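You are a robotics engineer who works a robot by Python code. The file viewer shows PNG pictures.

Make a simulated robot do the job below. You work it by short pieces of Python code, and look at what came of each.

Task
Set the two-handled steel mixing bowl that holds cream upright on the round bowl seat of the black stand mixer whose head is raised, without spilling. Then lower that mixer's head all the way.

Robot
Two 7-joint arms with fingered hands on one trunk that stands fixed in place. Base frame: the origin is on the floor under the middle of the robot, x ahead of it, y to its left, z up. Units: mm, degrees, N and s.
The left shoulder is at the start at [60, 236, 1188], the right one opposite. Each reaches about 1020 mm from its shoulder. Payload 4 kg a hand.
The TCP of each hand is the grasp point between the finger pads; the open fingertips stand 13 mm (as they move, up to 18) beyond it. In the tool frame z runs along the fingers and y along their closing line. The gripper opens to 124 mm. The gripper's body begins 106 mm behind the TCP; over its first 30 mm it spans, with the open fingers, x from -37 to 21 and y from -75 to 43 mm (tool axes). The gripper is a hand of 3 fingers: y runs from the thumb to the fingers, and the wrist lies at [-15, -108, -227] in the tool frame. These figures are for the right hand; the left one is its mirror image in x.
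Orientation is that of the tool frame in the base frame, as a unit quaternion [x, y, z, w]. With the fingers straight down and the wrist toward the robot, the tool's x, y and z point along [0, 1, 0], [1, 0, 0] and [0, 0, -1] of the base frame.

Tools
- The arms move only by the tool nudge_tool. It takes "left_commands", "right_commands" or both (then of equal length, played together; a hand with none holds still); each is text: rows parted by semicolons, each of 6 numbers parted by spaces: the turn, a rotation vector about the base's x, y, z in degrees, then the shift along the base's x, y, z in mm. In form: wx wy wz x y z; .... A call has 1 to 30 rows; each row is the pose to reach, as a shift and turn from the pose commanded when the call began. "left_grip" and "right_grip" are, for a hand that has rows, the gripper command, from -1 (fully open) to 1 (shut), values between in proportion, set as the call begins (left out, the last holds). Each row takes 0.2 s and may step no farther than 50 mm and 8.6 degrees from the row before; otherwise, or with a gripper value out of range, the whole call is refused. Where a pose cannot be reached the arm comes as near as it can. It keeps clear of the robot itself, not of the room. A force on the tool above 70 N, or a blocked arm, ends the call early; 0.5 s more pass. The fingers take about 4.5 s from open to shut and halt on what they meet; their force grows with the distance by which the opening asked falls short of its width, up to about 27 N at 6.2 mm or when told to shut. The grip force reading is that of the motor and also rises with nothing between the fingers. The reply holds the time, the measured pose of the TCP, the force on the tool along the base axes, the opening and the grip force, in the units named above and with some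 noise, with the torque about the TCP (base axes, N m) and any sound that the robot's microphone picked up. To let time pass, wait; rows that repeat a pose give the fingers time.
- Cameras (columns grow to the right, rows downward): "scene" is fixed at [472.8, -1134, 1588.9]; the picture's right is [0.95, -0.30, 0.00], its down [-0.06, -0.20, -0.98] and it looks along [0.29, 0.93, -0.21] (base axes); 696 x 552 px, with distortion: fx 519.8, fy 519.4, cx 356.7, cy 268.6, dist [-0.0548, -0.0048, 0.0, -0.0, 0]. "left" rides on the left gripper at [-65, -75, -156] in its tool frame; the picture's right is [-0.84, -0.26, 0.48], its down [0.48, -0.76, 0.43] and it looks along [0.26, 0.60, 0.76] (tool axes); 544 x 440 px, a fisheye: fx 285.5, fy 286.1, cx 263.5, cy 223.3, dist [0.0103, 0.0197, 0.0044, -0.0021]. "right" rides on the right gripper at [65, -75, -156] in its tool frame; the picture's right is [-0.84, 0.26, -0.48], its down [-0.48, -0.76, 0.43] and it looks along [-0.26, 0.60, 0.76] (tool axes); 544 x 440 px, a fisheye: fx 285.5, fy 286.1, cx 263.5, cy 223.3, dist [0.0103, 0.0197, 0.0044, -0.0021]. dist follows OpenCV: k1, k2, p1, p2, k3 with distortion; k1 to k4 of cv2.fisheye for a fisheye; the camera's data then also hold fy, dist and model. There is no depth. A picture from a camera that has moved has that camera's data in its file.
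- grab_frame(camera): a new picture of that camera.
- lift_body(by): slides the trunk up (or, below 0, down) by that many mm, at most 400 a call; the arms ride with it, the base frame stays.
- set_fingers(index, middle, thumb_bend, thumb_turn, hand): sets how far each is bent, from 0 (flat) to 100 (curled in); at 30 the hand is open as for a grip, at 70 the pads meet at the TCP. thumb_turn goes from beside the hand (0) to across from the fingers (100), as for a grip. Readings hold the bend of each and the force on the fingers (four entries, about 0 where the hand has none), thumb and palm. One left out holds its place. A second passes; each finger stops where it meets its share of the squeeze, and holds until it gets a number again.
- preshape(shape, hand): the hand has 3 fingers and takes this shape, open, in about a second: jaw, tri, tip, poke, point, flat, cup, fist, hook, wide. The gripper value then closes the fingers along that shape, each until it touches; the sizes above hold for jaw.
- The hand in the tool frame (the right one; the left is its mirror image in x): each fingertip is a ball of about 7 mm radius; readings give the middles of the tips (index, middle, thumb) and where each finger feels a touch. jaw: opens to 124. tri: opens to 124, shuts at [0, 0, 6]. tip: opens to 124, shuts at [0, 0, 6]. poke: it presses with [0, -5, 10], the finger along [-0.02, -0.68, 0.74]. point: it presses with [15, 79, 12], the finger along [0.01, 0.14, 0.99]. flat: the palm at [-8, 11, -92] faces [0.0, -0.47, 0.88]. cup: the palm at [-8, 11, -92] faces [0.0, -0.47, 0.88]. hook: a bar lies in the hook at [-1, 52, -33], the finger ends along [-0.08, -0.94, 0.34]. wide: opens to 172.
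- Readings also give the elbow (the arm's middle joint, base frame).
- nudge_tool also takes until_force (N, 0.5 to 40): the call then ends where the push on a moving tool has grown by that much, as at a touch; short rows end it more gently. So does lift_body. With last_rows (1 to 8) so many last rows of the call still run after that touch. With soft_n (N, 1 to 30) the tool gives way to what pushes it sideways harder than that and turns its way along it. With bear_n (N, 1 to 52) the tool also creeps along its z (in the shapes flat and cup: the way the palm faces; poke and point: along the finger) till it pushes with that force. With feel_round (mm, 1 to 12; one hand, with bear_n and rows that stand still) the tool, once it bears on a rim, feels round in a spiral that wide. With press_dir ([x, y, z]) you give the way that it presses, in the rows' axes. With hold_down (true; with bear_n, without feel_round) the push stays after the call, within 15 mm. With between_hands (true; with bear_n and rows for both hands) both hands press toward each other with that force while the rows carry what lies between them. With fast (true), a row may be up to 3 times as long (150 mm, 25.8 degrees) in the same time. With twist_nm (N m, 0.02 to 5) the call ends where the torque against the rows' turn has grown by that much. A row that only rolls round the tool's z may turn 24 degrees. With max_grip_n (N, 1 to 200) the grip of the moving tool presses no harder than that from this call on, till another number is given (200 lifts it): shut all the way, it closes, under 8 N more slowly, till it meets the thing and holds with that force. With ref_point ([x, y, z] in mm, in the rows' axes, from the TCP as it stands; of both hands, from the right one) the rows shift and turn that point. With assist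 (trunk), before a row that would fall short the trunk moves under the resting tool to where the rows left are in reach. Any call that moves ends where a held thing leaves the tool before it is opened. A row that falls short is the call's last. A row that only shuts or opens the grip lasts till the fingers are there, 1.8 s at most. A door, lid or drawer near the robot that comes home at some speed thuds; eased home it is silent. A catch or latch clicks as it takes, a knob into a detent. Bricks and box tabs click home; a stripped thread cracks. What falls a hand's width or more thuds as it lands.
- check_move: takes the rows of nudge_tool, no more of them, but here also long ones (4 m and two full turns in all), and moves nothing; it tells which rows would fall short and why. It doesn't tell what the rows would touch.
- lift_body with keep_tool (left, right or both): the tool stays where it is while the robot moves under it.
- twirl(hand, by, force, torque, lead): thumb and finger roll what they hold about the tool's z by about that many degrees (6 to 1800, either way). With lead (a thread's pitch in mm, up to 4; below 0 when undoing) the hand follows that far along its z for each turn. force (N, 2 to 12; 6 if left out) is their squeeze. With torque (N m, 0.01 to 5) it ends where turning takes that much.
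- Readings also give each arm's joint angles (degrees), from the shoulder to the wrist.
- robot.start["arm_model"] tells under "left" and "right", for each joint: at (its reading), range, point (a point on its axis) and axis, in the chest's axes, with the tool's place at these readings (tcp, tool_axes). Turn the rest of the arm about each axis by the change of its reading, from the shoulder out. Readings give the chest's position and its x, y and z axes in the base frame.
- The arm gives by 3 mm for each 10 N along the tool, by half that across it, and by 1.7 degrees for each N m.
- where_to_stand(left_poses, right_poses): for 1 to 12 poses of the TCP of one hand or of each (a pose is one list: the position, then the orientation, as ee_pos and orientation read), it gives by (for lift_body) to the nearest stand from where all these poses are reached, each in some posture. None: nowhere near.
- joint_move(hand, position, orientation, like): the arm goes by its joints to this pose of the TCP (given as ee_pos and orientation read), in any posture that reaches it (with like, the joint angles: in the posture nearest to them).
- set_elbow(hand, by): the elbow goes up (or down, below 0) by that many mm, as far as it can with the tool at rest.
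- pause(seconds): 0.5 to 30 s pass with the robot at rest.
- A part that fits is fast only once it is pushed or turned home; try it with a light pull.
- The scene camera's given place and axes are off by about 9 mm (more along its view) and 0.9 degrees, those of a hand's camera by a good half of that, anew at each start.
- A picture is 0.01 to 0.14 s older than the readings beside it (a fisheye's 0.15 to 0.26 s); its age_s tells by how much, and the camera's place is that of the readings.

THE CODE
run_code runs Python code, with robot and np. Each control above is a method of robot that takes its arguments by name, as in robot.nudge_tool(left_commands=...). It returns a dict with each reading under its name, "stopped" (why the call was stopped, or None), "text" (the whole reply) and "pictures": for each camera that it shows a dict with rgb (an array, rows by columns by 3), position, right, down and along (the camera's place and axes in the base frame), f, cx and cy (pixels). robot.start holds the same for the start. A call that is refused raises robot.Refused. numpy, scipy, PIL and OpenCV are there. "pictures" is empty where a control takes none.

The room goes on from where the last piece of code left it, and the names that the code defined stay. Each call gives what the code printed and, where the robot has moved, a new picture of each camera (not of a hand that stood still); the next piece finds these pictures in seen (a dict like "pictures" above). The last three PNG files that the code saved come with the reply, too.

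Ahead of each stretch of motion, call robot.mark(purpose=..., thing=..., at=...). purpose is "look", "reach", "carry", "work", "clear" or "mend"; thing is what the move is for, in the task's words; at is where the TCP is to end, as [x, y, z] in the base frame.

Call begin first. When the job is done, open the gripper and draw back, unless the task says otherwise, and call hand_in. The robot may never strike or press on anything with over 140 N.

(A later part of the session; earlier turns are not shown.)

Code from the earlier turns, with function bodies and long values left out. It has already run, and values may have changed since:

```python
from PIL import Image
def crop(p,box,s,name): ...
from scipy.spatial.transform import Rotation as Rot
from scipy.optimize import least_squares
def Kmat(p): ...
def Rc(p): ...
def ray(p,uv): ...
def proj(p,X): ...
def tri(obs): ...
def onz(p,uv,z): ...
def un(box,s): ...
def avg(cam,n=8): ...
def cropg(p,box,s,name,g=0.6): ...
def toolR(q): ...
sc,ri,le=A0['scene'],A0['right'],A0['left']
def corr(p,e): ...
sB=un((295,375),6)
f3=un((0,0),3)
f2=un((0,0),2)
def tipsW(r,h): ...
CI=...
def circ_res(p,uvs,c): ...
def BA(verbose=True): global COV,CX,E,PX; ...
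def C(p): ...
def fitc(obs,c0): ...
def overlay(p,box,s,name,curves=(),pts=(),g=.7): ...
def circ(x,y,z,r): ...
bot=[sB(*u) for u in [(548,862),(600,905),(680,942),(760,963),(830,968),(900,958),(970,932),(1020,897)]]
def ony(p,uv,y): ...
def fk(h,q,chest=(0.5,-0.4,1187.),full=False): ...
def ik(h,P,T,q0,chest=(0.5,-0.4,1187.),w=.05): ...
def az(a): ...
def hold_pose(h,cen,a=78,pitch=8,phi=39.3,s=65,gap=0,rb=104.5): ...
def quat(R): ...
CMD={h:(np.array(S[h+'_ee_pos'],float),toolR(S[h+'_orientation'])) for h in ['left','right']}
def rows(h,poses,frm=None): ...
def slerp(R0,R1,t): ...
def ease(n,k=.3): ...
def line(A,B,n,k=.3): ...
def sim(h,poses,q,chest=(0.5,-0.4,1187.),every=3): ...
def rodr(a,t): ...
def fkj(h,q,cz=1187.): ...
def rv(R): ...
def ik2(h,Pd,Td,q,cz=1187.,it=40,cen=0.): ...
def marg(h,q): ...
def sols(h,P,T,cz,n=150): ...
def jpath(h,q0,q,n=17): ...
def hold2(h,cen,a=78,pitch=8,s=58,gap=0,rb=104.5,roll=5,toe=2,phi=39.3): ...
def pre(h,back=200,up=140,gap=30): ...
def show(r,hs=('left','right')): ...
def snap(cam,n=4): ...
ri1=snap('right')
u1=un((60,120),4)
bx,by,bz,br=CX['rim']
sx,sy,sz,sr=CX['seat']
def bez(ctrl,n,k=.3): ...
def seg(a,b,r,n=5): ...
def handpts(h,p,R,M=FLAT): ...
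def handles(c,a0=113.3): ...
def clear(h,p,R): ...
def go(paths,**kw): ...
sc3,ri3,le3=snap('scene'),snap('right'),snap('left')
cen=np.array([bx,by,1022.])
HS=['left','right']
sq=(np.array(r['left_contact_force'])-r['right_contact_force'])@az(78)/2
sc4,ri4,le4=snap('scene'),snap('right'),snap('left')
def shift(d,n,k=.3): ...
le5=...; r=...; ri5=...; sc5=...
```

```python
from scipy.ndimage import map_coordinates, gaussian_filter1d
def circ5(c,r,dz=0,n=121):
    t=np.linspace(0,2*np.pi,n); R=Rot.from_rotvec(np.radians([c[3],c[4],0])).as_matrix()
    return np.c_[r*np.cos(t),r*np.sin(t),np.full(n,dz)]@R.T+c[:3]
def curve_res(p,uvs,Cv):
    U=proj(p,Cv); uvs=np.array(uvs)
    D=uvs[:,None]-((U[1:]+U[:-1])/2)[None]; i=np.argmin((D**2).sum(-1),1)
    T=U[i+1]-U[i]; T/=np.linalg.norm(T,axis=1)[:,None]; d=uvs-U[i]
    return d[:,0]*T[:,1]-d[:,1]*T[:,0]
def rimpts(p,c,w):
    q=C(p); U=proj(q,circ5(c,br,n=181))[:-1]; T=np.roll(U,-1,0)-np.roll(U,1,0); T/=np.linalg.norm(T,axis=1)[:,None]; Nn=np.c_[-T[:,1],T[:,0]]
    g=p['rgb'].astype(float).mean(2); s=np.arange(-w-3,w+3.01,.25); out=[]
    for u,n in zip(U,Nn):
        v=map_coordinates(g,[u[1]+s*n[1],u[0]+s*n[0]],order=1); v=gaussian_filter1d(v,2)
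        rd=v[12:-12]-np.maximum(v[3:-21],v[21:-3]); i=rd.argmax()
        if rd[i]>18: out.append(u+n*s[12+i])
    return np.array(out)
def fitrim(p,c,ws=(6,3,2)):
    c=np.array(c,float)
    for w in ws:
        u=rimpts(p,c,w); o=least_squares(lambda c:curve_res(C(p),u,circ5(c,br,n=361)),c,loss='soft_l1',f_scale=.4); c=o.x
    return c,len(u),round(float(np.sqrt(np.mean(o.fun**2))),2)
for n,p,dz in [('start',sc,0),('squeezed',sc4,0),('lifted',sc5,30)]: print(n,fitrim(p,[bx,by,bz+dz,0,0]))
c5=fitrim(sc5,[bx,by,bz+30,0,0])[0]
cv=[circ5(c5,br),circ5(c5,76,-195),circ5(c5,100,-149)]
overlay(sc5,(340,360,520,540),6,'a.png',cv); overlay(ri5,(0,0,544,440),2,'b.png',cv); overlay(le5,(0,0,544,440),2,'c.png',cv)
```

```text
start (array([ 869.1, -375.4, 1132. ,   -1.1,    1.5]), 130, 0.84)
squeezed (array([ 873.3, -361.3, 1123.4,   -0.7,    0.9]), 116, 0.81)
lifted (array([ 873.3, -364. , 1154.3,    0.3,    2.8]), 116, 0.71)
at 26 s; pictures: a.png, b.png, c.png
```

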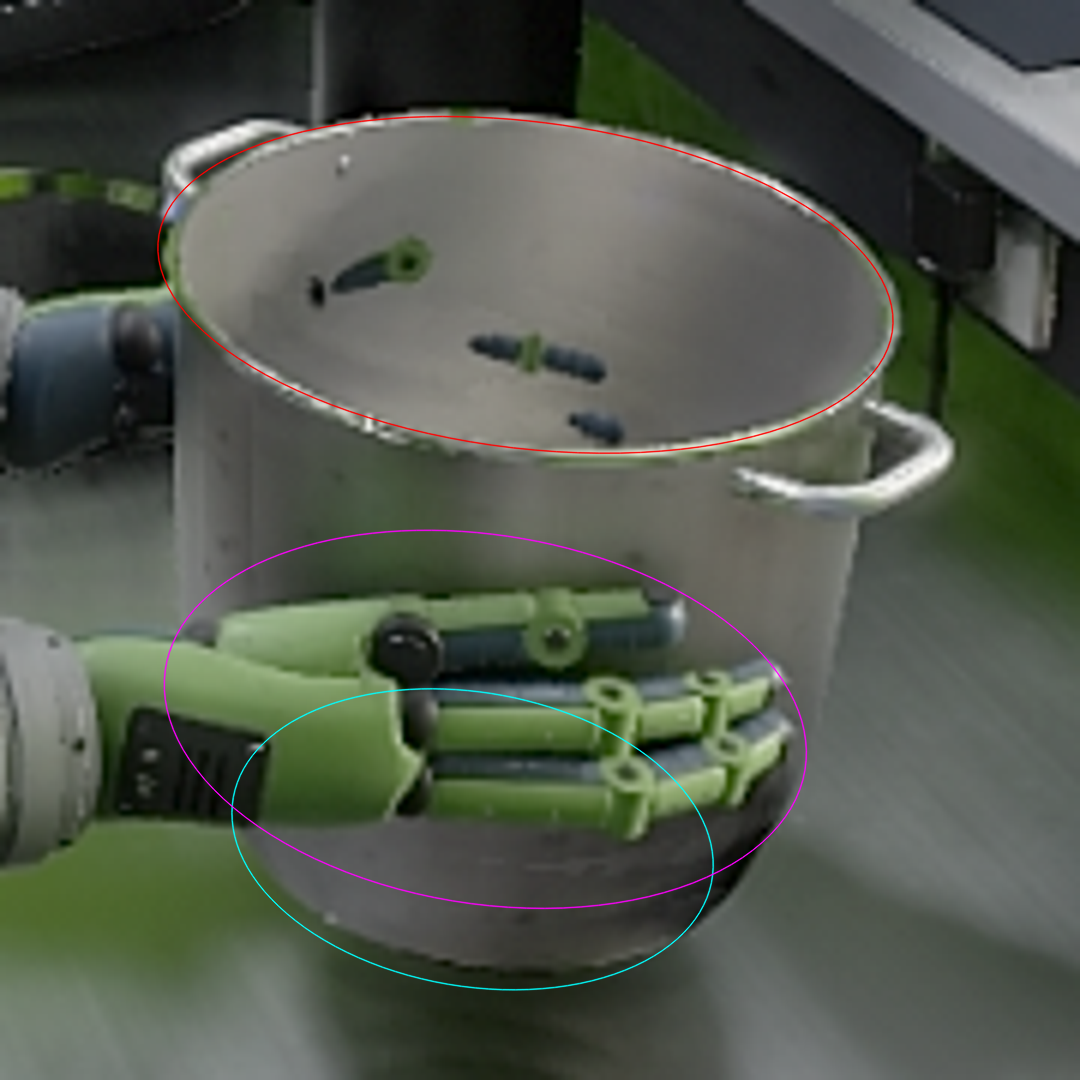

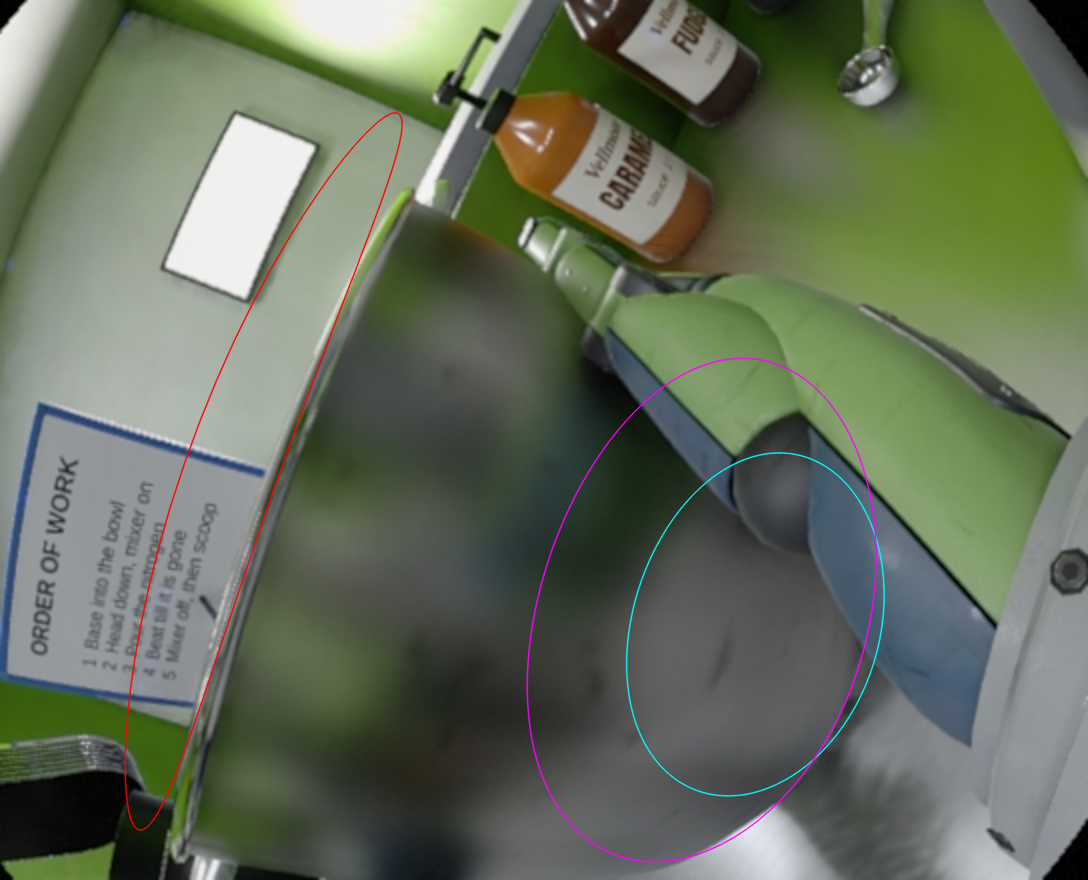

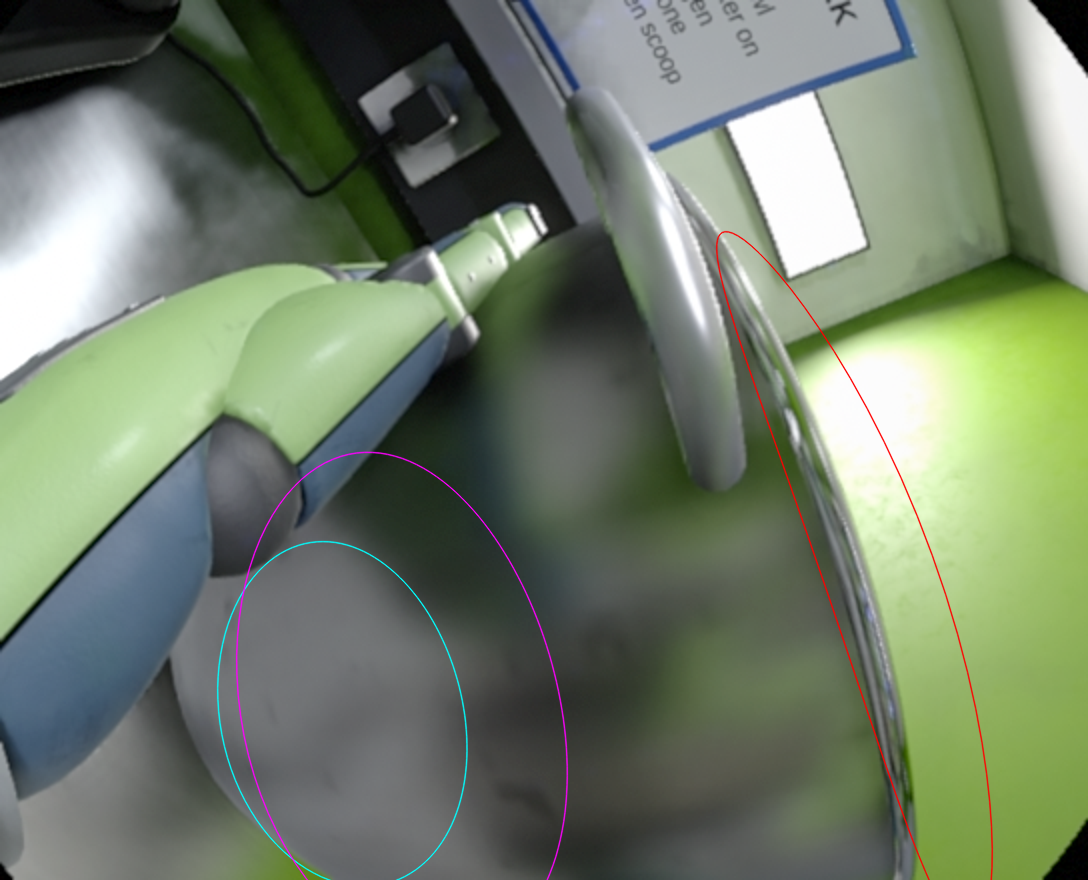

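```python
v1=un((340,360),6)
ob5=[(sc5,[v1(*u) for u in [(168,250),(190,192),(290,135),(380,117),(470,113),(580,122),(690,152),(800,203),(870,258),(896,320),(870,385),(790,435),(690,457),(590,459),(480,448),(375,425),(280,385),(210,335)]]),
(ri5,[f2(*u) for u in [(405,198),(375,245),(335,335),(300,420),(250,550),(205,710),(183,820),(182,850)]]),
(le5,[f2(*u) for u in [(680,188),(740,270),(790,385),(835,505),(875,650),(900,780),(905,860)]])]
def fit5(obs,c0):
    o=least_squares(lambda c:np.concatenate([curve_res(C(p),u,circ5(c,br,n=721))/(.4 if p['cam']=='scene' else 3) for p,u in obs]),np.array(c0,float),diff_step=None,x_scale=[1,1,1,.5,.5]); return o.x,np.sqrt(np.mean(o.fun**2))
print(br,fit5(CI['rim'][1][:1],[bx,by,bz,0,0]),fit5(ob5[:1],[bx,by,bz+30,0,0]),fit5(ob5,[bx,by,bz+30,0,0]))
c5=fit5(ob5,[bx,by,bz+30,0,0])[0]
def bowlcv(c): return [circ5(c,br),circ5(c,76,-195),circ5(c,100,-149)]
c0=np.array([bx,by,bz,0,0])
overlay(sc5,(340,360,520,540),6,'a.png',bowlcv(c5))
def pair(pa,pb,cv,name):
    overlay(pa,(0,0,544,440),2,'t1.png',cv); overlay(pb,(0,0,544,440),2,'t2.png',cv)
    Image.fromarray(np.hstack([np.array(Image.open('t1.png'))[:,100:950],np.array(Image.open('t2.png'))[:,130:980]])).save(name)
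import os
pair(ri3,le3,bowlcv(c0),'b.png'); pair(ri5,le5,bowlcv(c5),'c.png'); os.remove('t1.png'); os.remove('t2.png')
```

```text
110.05603877230241 (array([ 887.7, -348. , 1113.7,    0.4,    0.2]), np.float64(0.6825133115596292)) (array([ 878.3, -358.6, 1150. ,    1.4,    2.5]), np.float64(0.4965665966371404)) (array([ 883.6, -348.6, 1144. ,    1.5,    1.9]), np.float64(1.2746408415414519))
at 26 s; pictures: a.png, b.png, c.png
```

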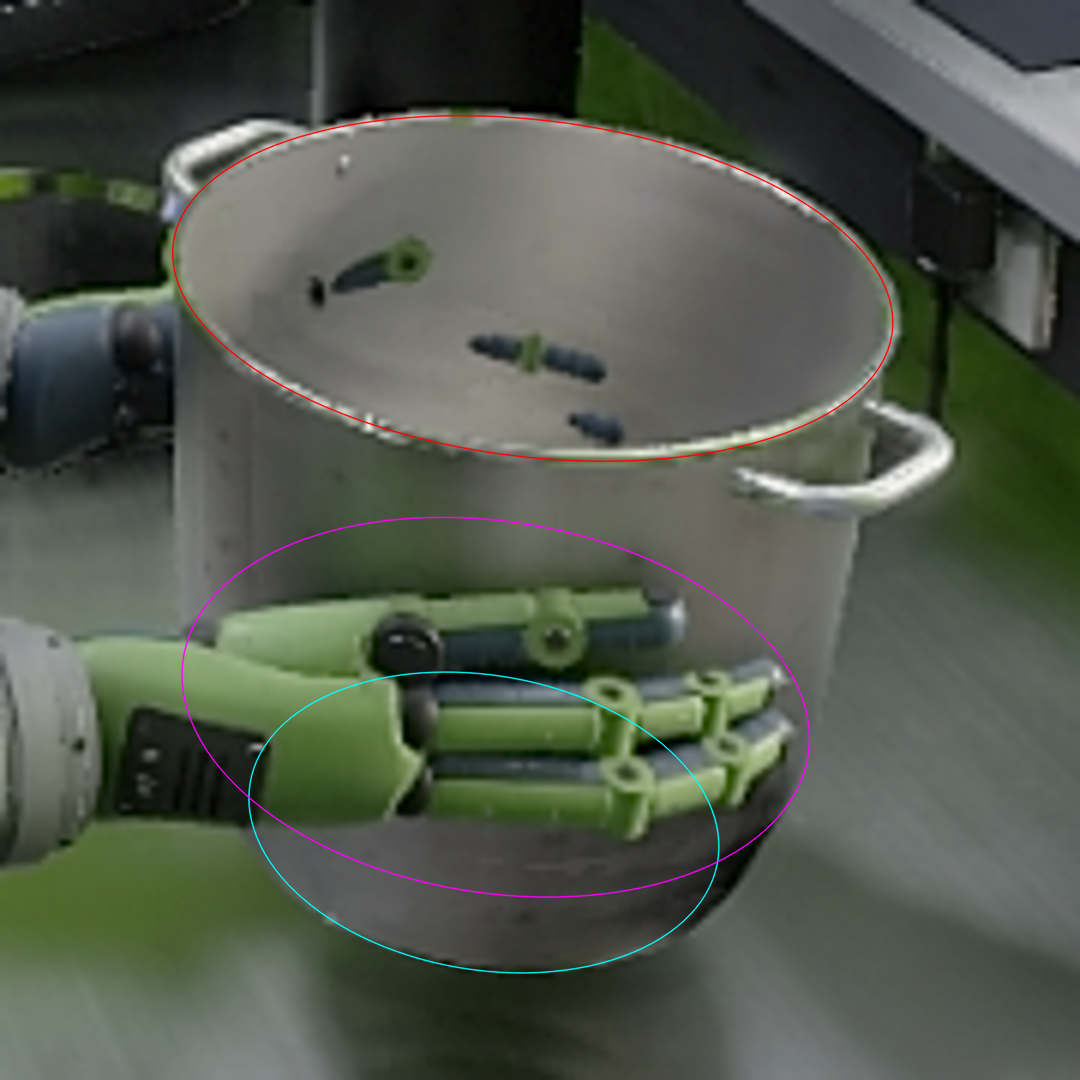

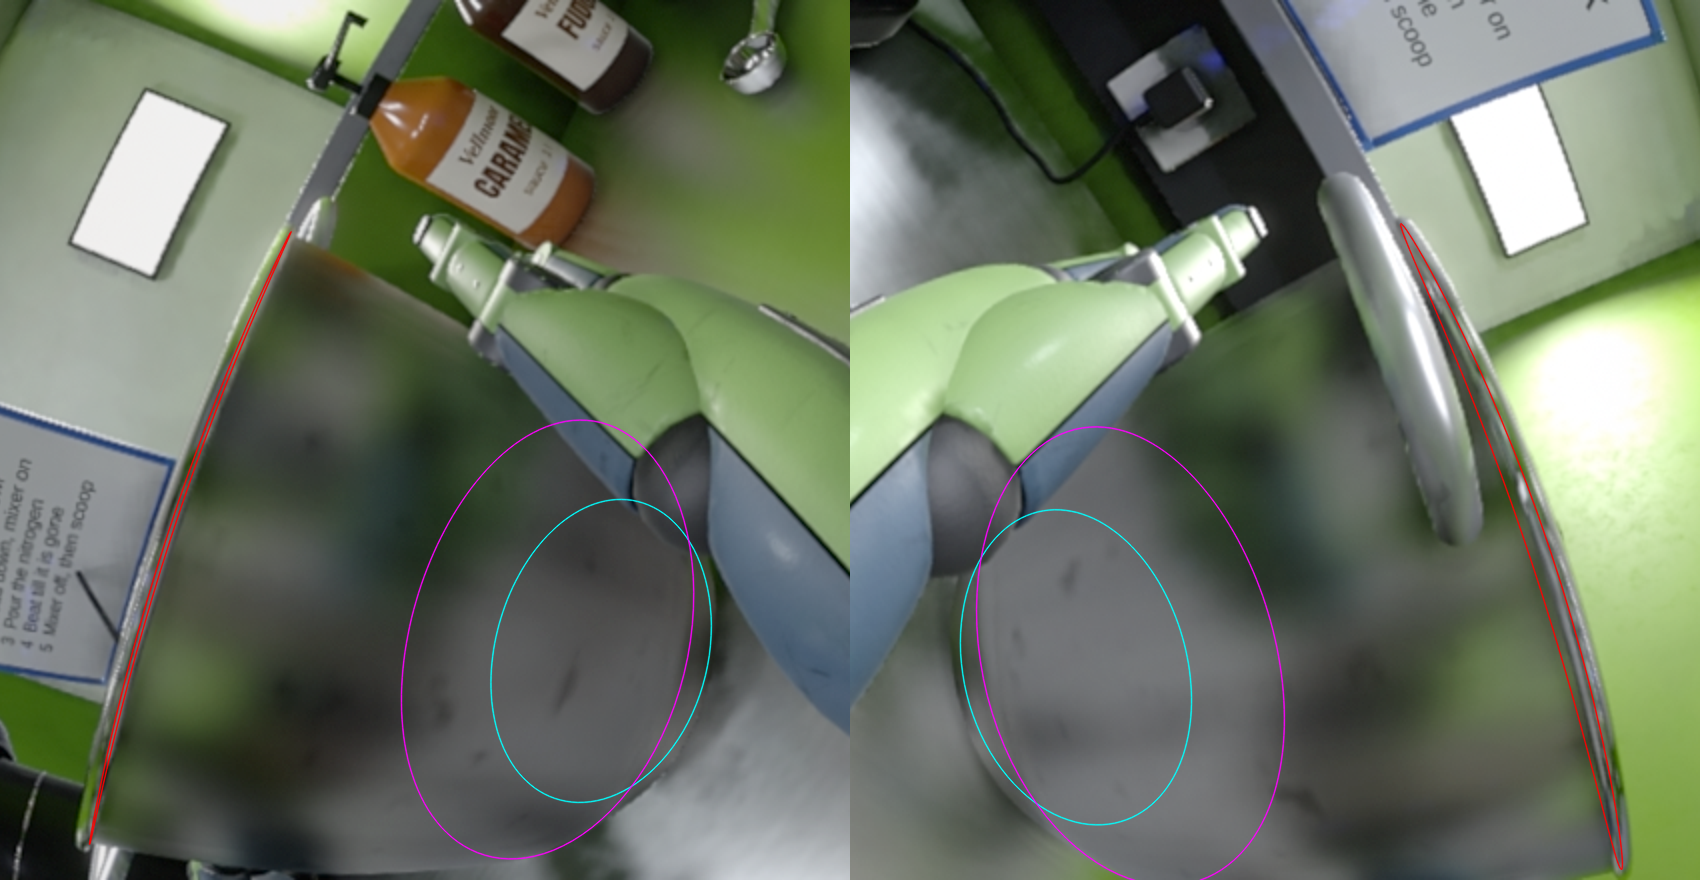

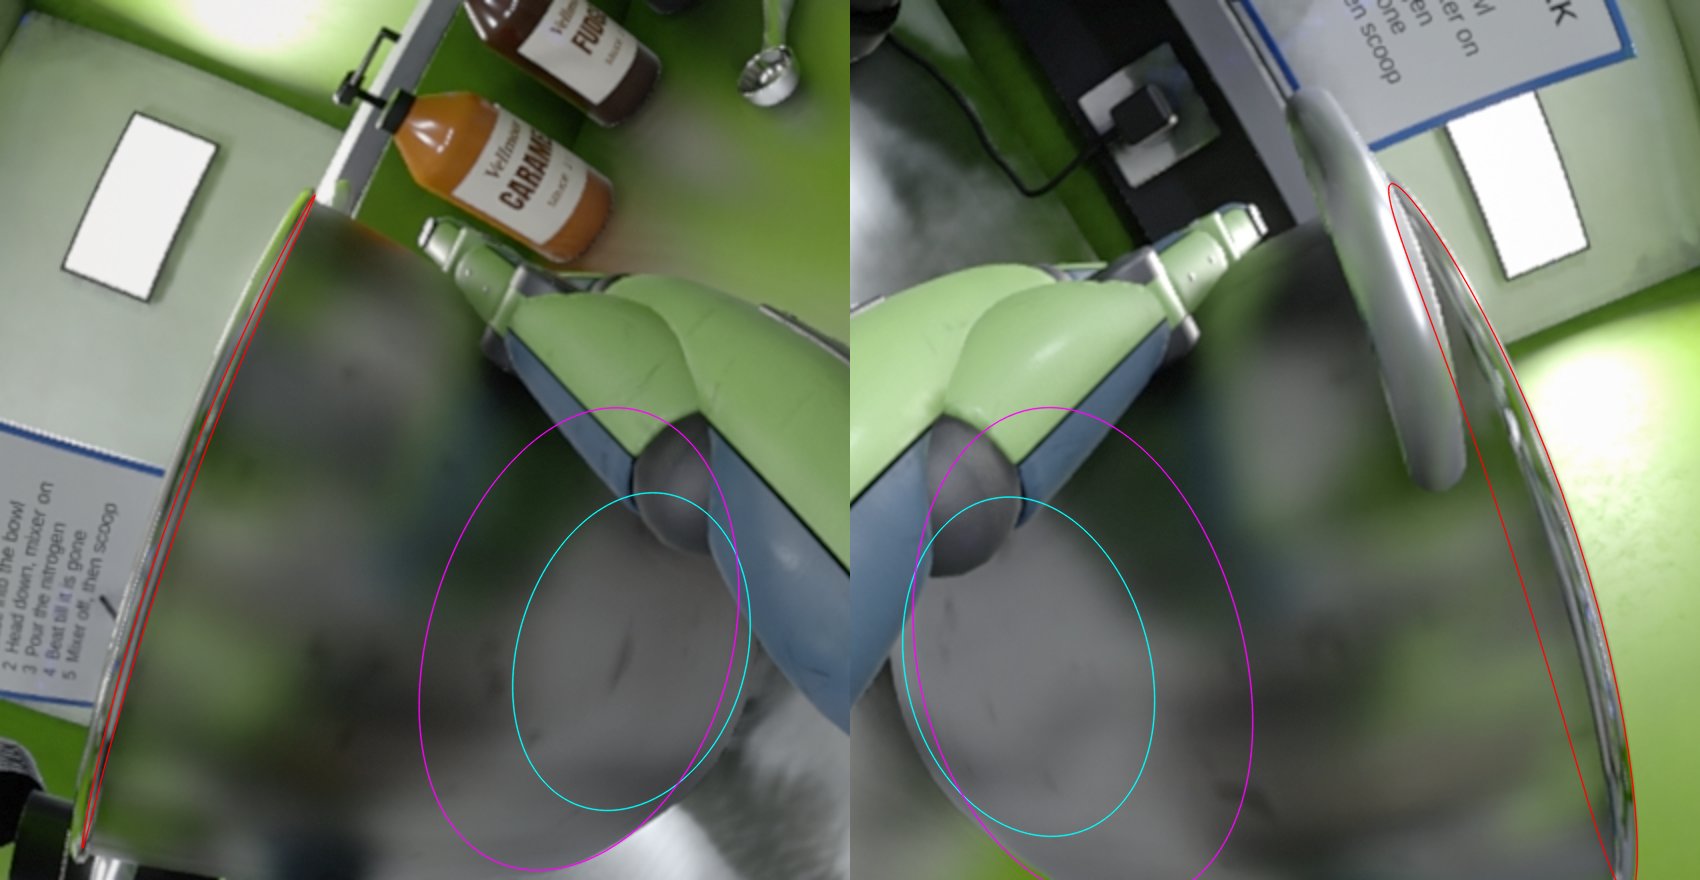

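```python
def rigid(path,rot,ref,sq=0):
    # path: positions of the reference point; rot: total rotation vector (deg)
    n=len(path); ts=ease(n); out={}
    for h in HS:
        p0,R0=CMD[h]; o=[]
        for i,(x,t) in enumerate(zip(path,ts)):
            R=Rot.from_rotvec(np.radians(rot)*t).as_matrix()
            o.append((x+R@(p0+az(78)*sq*min(1,(i+1)/3)*(1 if h=='right' else -1)-ref),R@R0))
        out[h]=o
    return out
ref=np.array([877.5,-346.5,949.]); tgt=np.array([sx,sy,982.])
pth=bez([ref,ref+[-5,60,55],tgt+[10,-150,18],tgt],19)
CP=rigid(pth,np.array([-.6,-1.9,0]),ref,sq=2); print(pth)
ck=robot.check_move(**{h+'_commands':rows(h,CP[h]) for h in HS})['text']; print(ck)
if ck.startswith('every row'):
    r=go(CP); r6=r; sc6,ri6,le6=snap('scene'),snap('right'),snap('left')
```

```text
[[ 877.3 -344.5  950.8]
 [ 876.8 -338.   955.8]
 [ 875.9 -326.5  962.8]
 [ 874.5 -309.2  970.7]
 [ 872.7 -286.   978.2]
 [ 870.5 -256.9  984.6]
 [ 868.2 -226.4  989.1]
 [ 866.  -195.6  991.9]
 [ 863.7 -164.8  993.5]
 [ 861.5 -133.9  994. ]
 [ 859.3 -103.   993.7]
 [ 857.1  -72.1  992.7]
 [ 854.9  -41.2  991. ]
 [ 852.8  -11.5  988.8]
 [ 851.2   12.8  986.7]
 [ 849.9   31.7  984.7]
 [ 849.    45.2  983.3]
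 [ 848.4   53.2  982.3]
 [ 848.3   55.9  982. ]]
every row is in reach
left fingertips at the last pose, as now bent (base frame): [[915.0, 118.0, 1097.0], [920.0, 110.0, 1076.0], [881.0, 150.0, 1137.0]]
right fingertips at the last pose, as now bent (base frame): [[885.0, -26.0, 1099.0], [892.0, -22.0, 1076.0], [841.0, -41.0, 1136.0]]
t 30.1 stopped None chest [4.5, 1.4, 1186.4]
left [829.7, 81.2, 1098.7] dev [ 4.7 18.3 -2.2] rot [-1.2  0.8  2.6] F [4.7, 25.3, -5.6] T [-0.81, 0.23, 0.54] 
   ff [4.1, 3.9, 0.0, 0.0, 19.6, 0.1] q [42.4, 74.1, 61.1, 96.4, -18.2, -26.8, 30.7] el [366.0, 488.7, 1193.1] 
   tips [[-10.4, 107.5, -14.2], [9.7, 109.5, -2.6], [-47.9, 81.5, -55.1]] w 46.2 gf 13.8
right [826.5, 47.2, 1099.6] dev [  2.1 -12.8  -1.3] rot [ 1.3  0.3 -2. ] F [-4.1, -27.4, -5.2] T [0.84, -0.01, -0.48] 
   ff [4.7, 3.3, 0.0, 0.0, 19.2, 0.0] q [23.6, 86.7, 64.1, 96.8, -3.0, -71.3, 13.1] el [437.6, -356.5, 1152.7] 
   tips [[11.0, 104.0, -11.2], [-11.1, 106.3, -3.0], [44.4, 82.2, -53.6]] w 43.6 gf 13.6
{'left_touch': [[-10.7, 101.8, -10.6], [9.3, 103.1, -9.4], [-35.7, 44.9, -67.6]], 'right_touch': [[11.1, 85.8, -35.2], [-11.1, 103.0, -1.1], [36.4, 55.4, -62.4]], "left joints allow a turn about the tool's z of": [160.0, -170.0], "right joints allow a turn about the tool's z of": [220.0, -270.0]}
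at 30 s; pictures: scene, right, left
```

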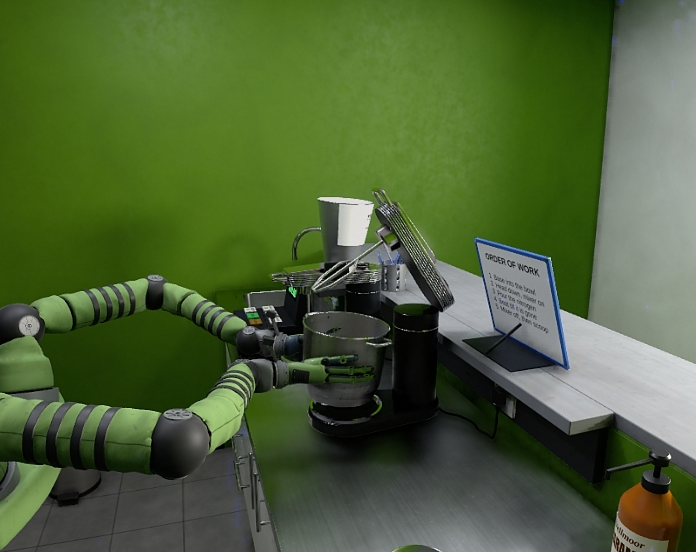

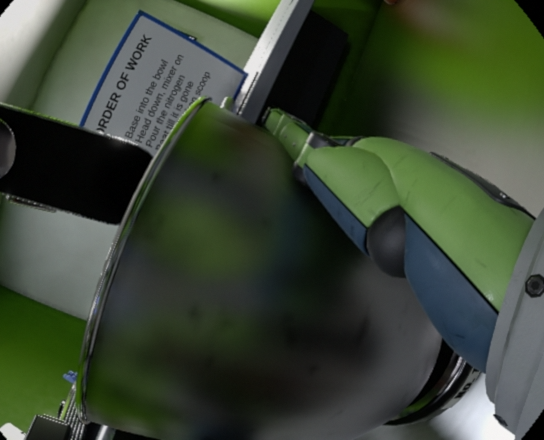

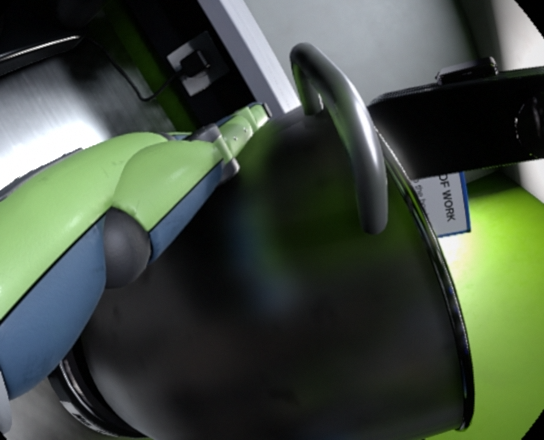

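```python
cropg(sc6,(290,300,410,445),9,'a.png',.55)
cropg(ri6,(0,0,544,440),3,'b.png',.55)
cropg(le6,(0,0,544,440),3,'c.png',.5)
```

```text
at 30 s; pictures: a.png, b.png, c.png
```

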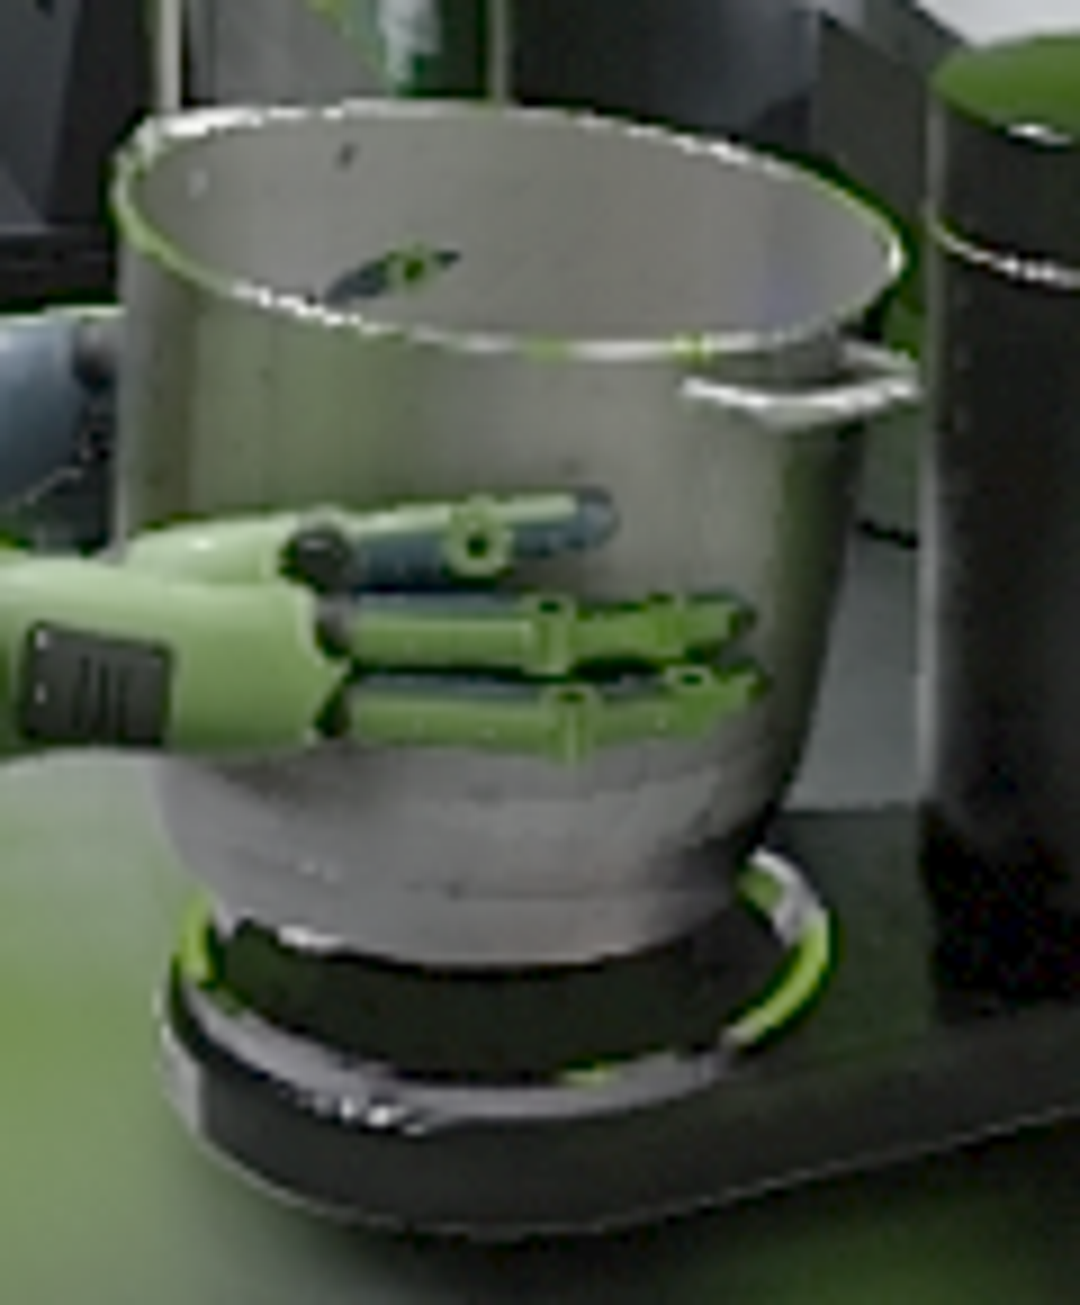

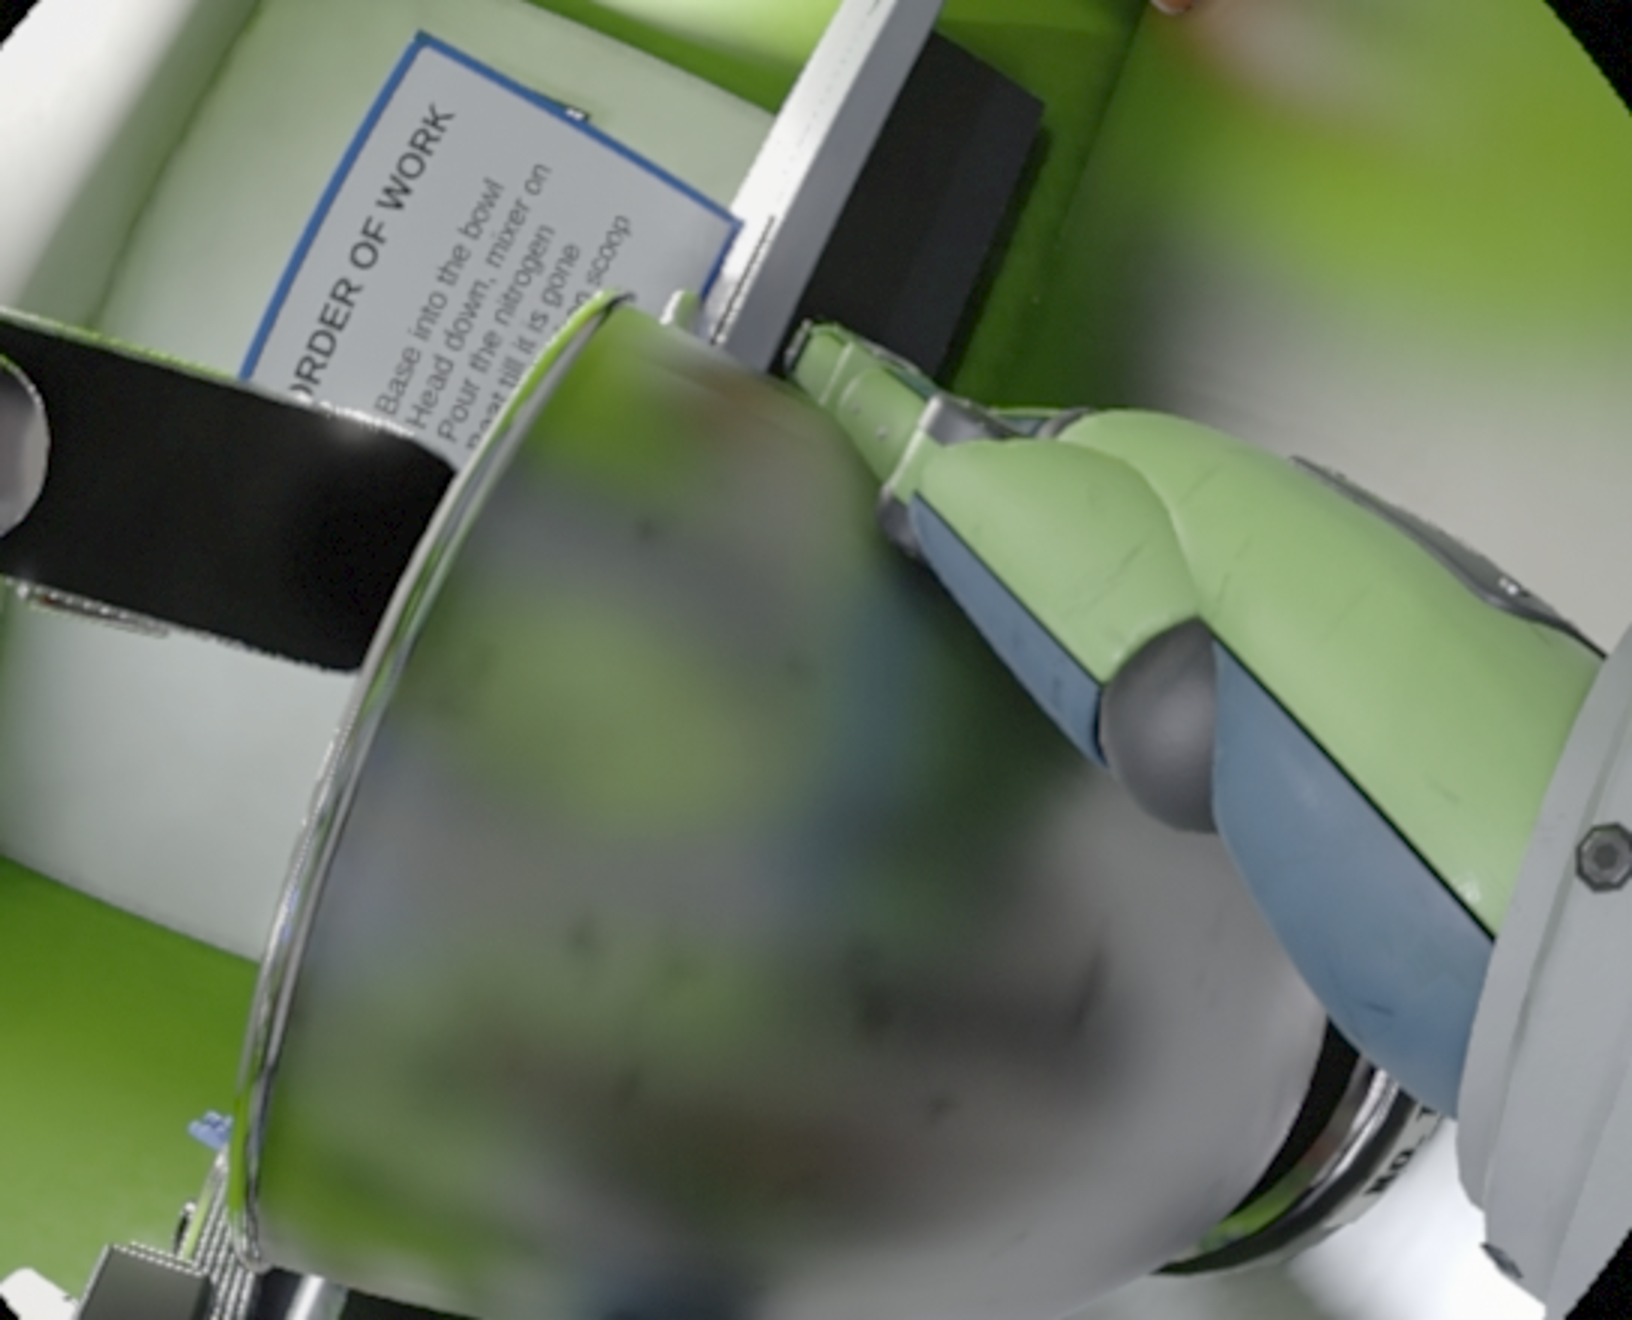

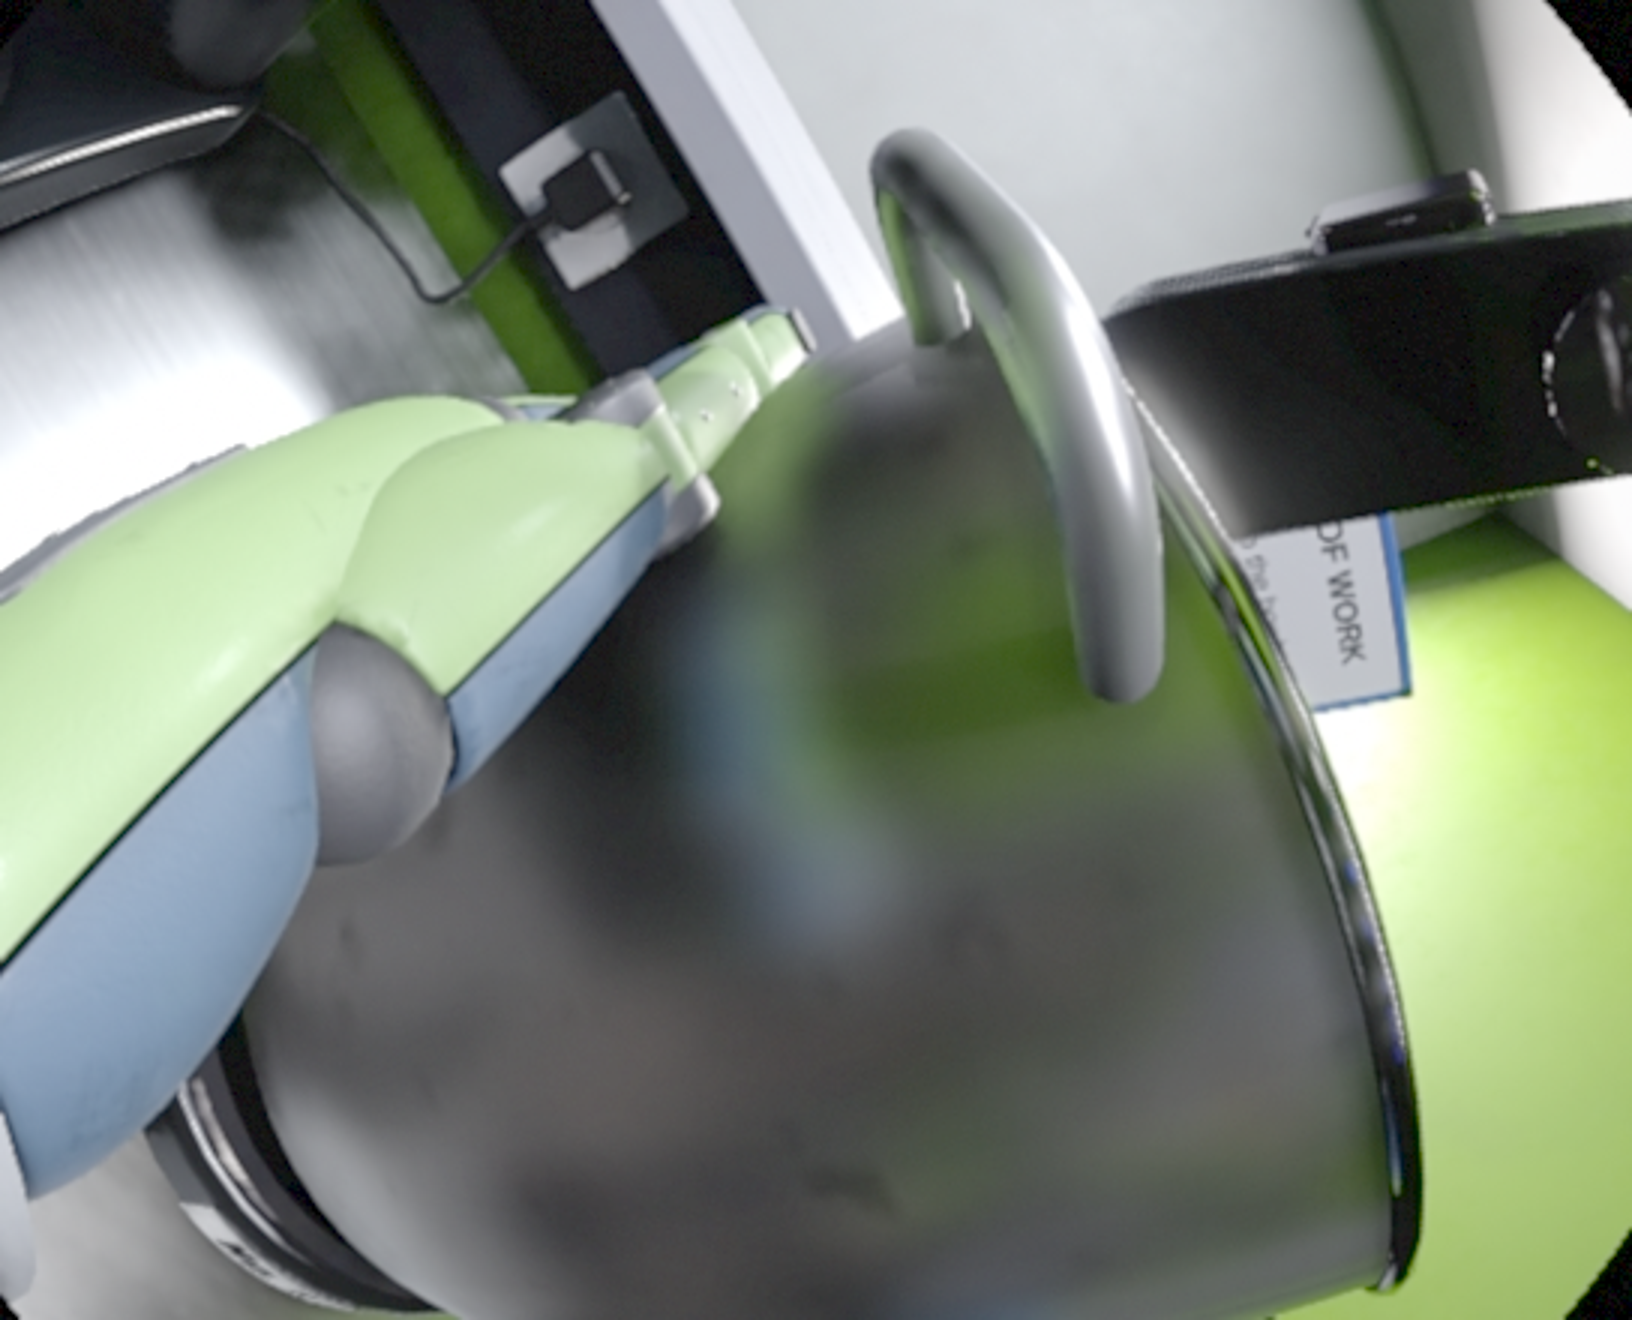

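```python
DZ=np.array([-196,-185,-170,-150,-100,0.])
def sil_res(p,uvs,c,prof):
    q=C(p); d=np.atleast_2d(ray(q,uvs)); R=Rot.from_rotvec(np.radians([c[3],c[4],0])).as_matrix()
    o=R.T@(q['position']-c[:3]); d=d@R; zz=np.linspace(-196,0,393)
    t=(zz[None]-o[2])/d[:,2:3]; rr=np.hypot(o[0]+t*d[:,0:1],o[1]+t*d[:,1:2]); rr[t<0]=1e4
    return (rr-np.interp(zz,DZ,prof)).min(1)
s0=[sB(*u) for u in [(458,400),(467,550),(478,680),(500,750),(530,820),(543,855),(1143,530),(1125,620),(1105,730),(1085,780),(1050,850),(1028,890)]]+bot
s1=[u1(*u) for u in [(790,745),(880,760),(960,772),(1020,778),(1080,770),(1140,750),(1200,712),(1240,660)]]
pr0=np.array([78,86,94,100,104,110.])
o=least_squares(lambda pr:np.r_[sil_res(sc,s0,c0,pr),sil_res(ri1,s1,c0,pr)*.5,.1*(pr-pr0)],pr0); prof=o.x; print(prof,o.fun)
w6=un((290,300),9)
rim6=[(sc6,[w6(*u) for u in [(121,195),(150,148),(290,114),(380,107),(500,112),(620,127),(720,150),(820,187),(878,225),(897,260),(860,308),(780,338),(690,347),(550,350),(440,340),(340,320),(255,294),(160,250)]]),
(ri6,[f3(*u) for u in [(605,303),(545,365),(485,460),(425,570),(370,690),(320,830),(280,960),(255,1080),(243,1180),(247,1245)]]),
(le6,[f3(*u) for u in [(1170,470),(1235,590),(1300,740),(1350,870),(1390,1020),(1405,1140),(1405,1230)]])]
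sil6=[(sc6,[w6(*u) for u in [(118,420),(160,790),(180,850),(210,900),(270,938),(370,958),(480,968),(600,960),(690,930),(765,830),(800,750),(830,620),(850,520),(862,450)]]),
(ri6,[f3(*u) for u in [(1327,1030),(1305,1100),(1270,1165),(1220,1220),(1160,1265),(1090,1305),(350,1290),(450,1310)]]),
(le6,[f3(*u) for u in [(243,1030),(262,1110),(295,1175),(345,1240),(420,1298),(1300,1308),(1360,1292)]])]
def fitb(rim,sil,c):
    f=lambda c:np.concatenate([curve_res(C(p),u,circ5(c,br,n=721))/(.4 if p['cam']=='scene' else 4) for p,u in rim]+[sil_res(p,u,c,prof)/(1.2 if p['cam']=='scene' else 2) for p,u in sil])
    o=least_squares(f,np.array(c,float),loss='soft_l1'); c=o.x
    return c,circ5(c,0,-196)[0],o.fun
c6,b6,fu=fitb(rim6,sil6,[850,56,1174,0,3]); print(c6,b6,fu)
ring6=[(sc6,[w6(*u) for u in [(192,950),(205,1010),(280,1062),(400,1095),(500,1102),(620,1083),(740,1040),(800,990),(822,935),(775,870)]]),
(ri6,[f3(*u) for u in [(1375,1080),(1340,1140),(1295,1195),(1240,1232)]]),(le6,[f3(*u) for u in [(195,1090),(225,1160),(270,1230),(320,1275)]])]
print('ring',fitc(ring6,CX['seat']),fitc(ring6+CI['seat'][1],CX['seat']),CX['seat'])
cv=bowlcv(c6)+[circ(sx,sy,sz,sr)]
overlay(sc6,(290,300,410,445),7,'a.png',cv,g=.55); overlay(ri6,(0,0,544,440),2,'b.png',cv,g=.55); overlay(le6,(0,0,544,440),2,'c.png',cv,g=.55)
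```

```text
[ 75.6  88.1  92.   99.5 104.7 111.5] [-0.3  0.   1.   0.4 -1.2  1.3  0.8 -0.3  0.3 -1.  -0.8 -0.1  1.5  0.7 -0.2 -0.3  0.3  0.1 -0.5 -0.4 -0.2 -0.5 -0.4 -0.6 -0.3 -1.8 -0.1  0.7 -0.2  0.2 -0.2
 -0.1  0.1  0.1]
[ 853.2   59.4 1176.     1.2    5.6] [834.   63.4 981. ] [ 0.2  0.2  1.9  1.6  1.8  1.6  1.5  1.2  0.7  0.5  0.6 -0.1  0.7 -0.1 -0.4 -0.2  0.  -0.6  0.4  0.5  0.2  0.1 -0.  -0.4 -0.4 -0.6 -0.7 -0.8 -0.9 -1.3 -1.6
 -1.2 -1.  -1.  -0.7 -1.3 -4.3 -3.9  2.   2.1 -3.6 -5.  -2.4  0.8 -0.1 -0.9 -1.  -1.  -1.4 -0.2 -0.4 -0.7 -1.4 -1.7 -0.6  0.2 -0.8  0.1  0.5  0.3  0.2  0.1
  0.1  0.3]
ring (array([848. ,  57.9, 955.4,  94. ]), np.float64(2.4185781981117502)) (array([846.7,  57.6, 955.1,  92.4]), np.float64(1.5371426394766308)) [848.3  55.9 956.   90.7]
at 30 s; pictures: a.png, b.png, c.png
```

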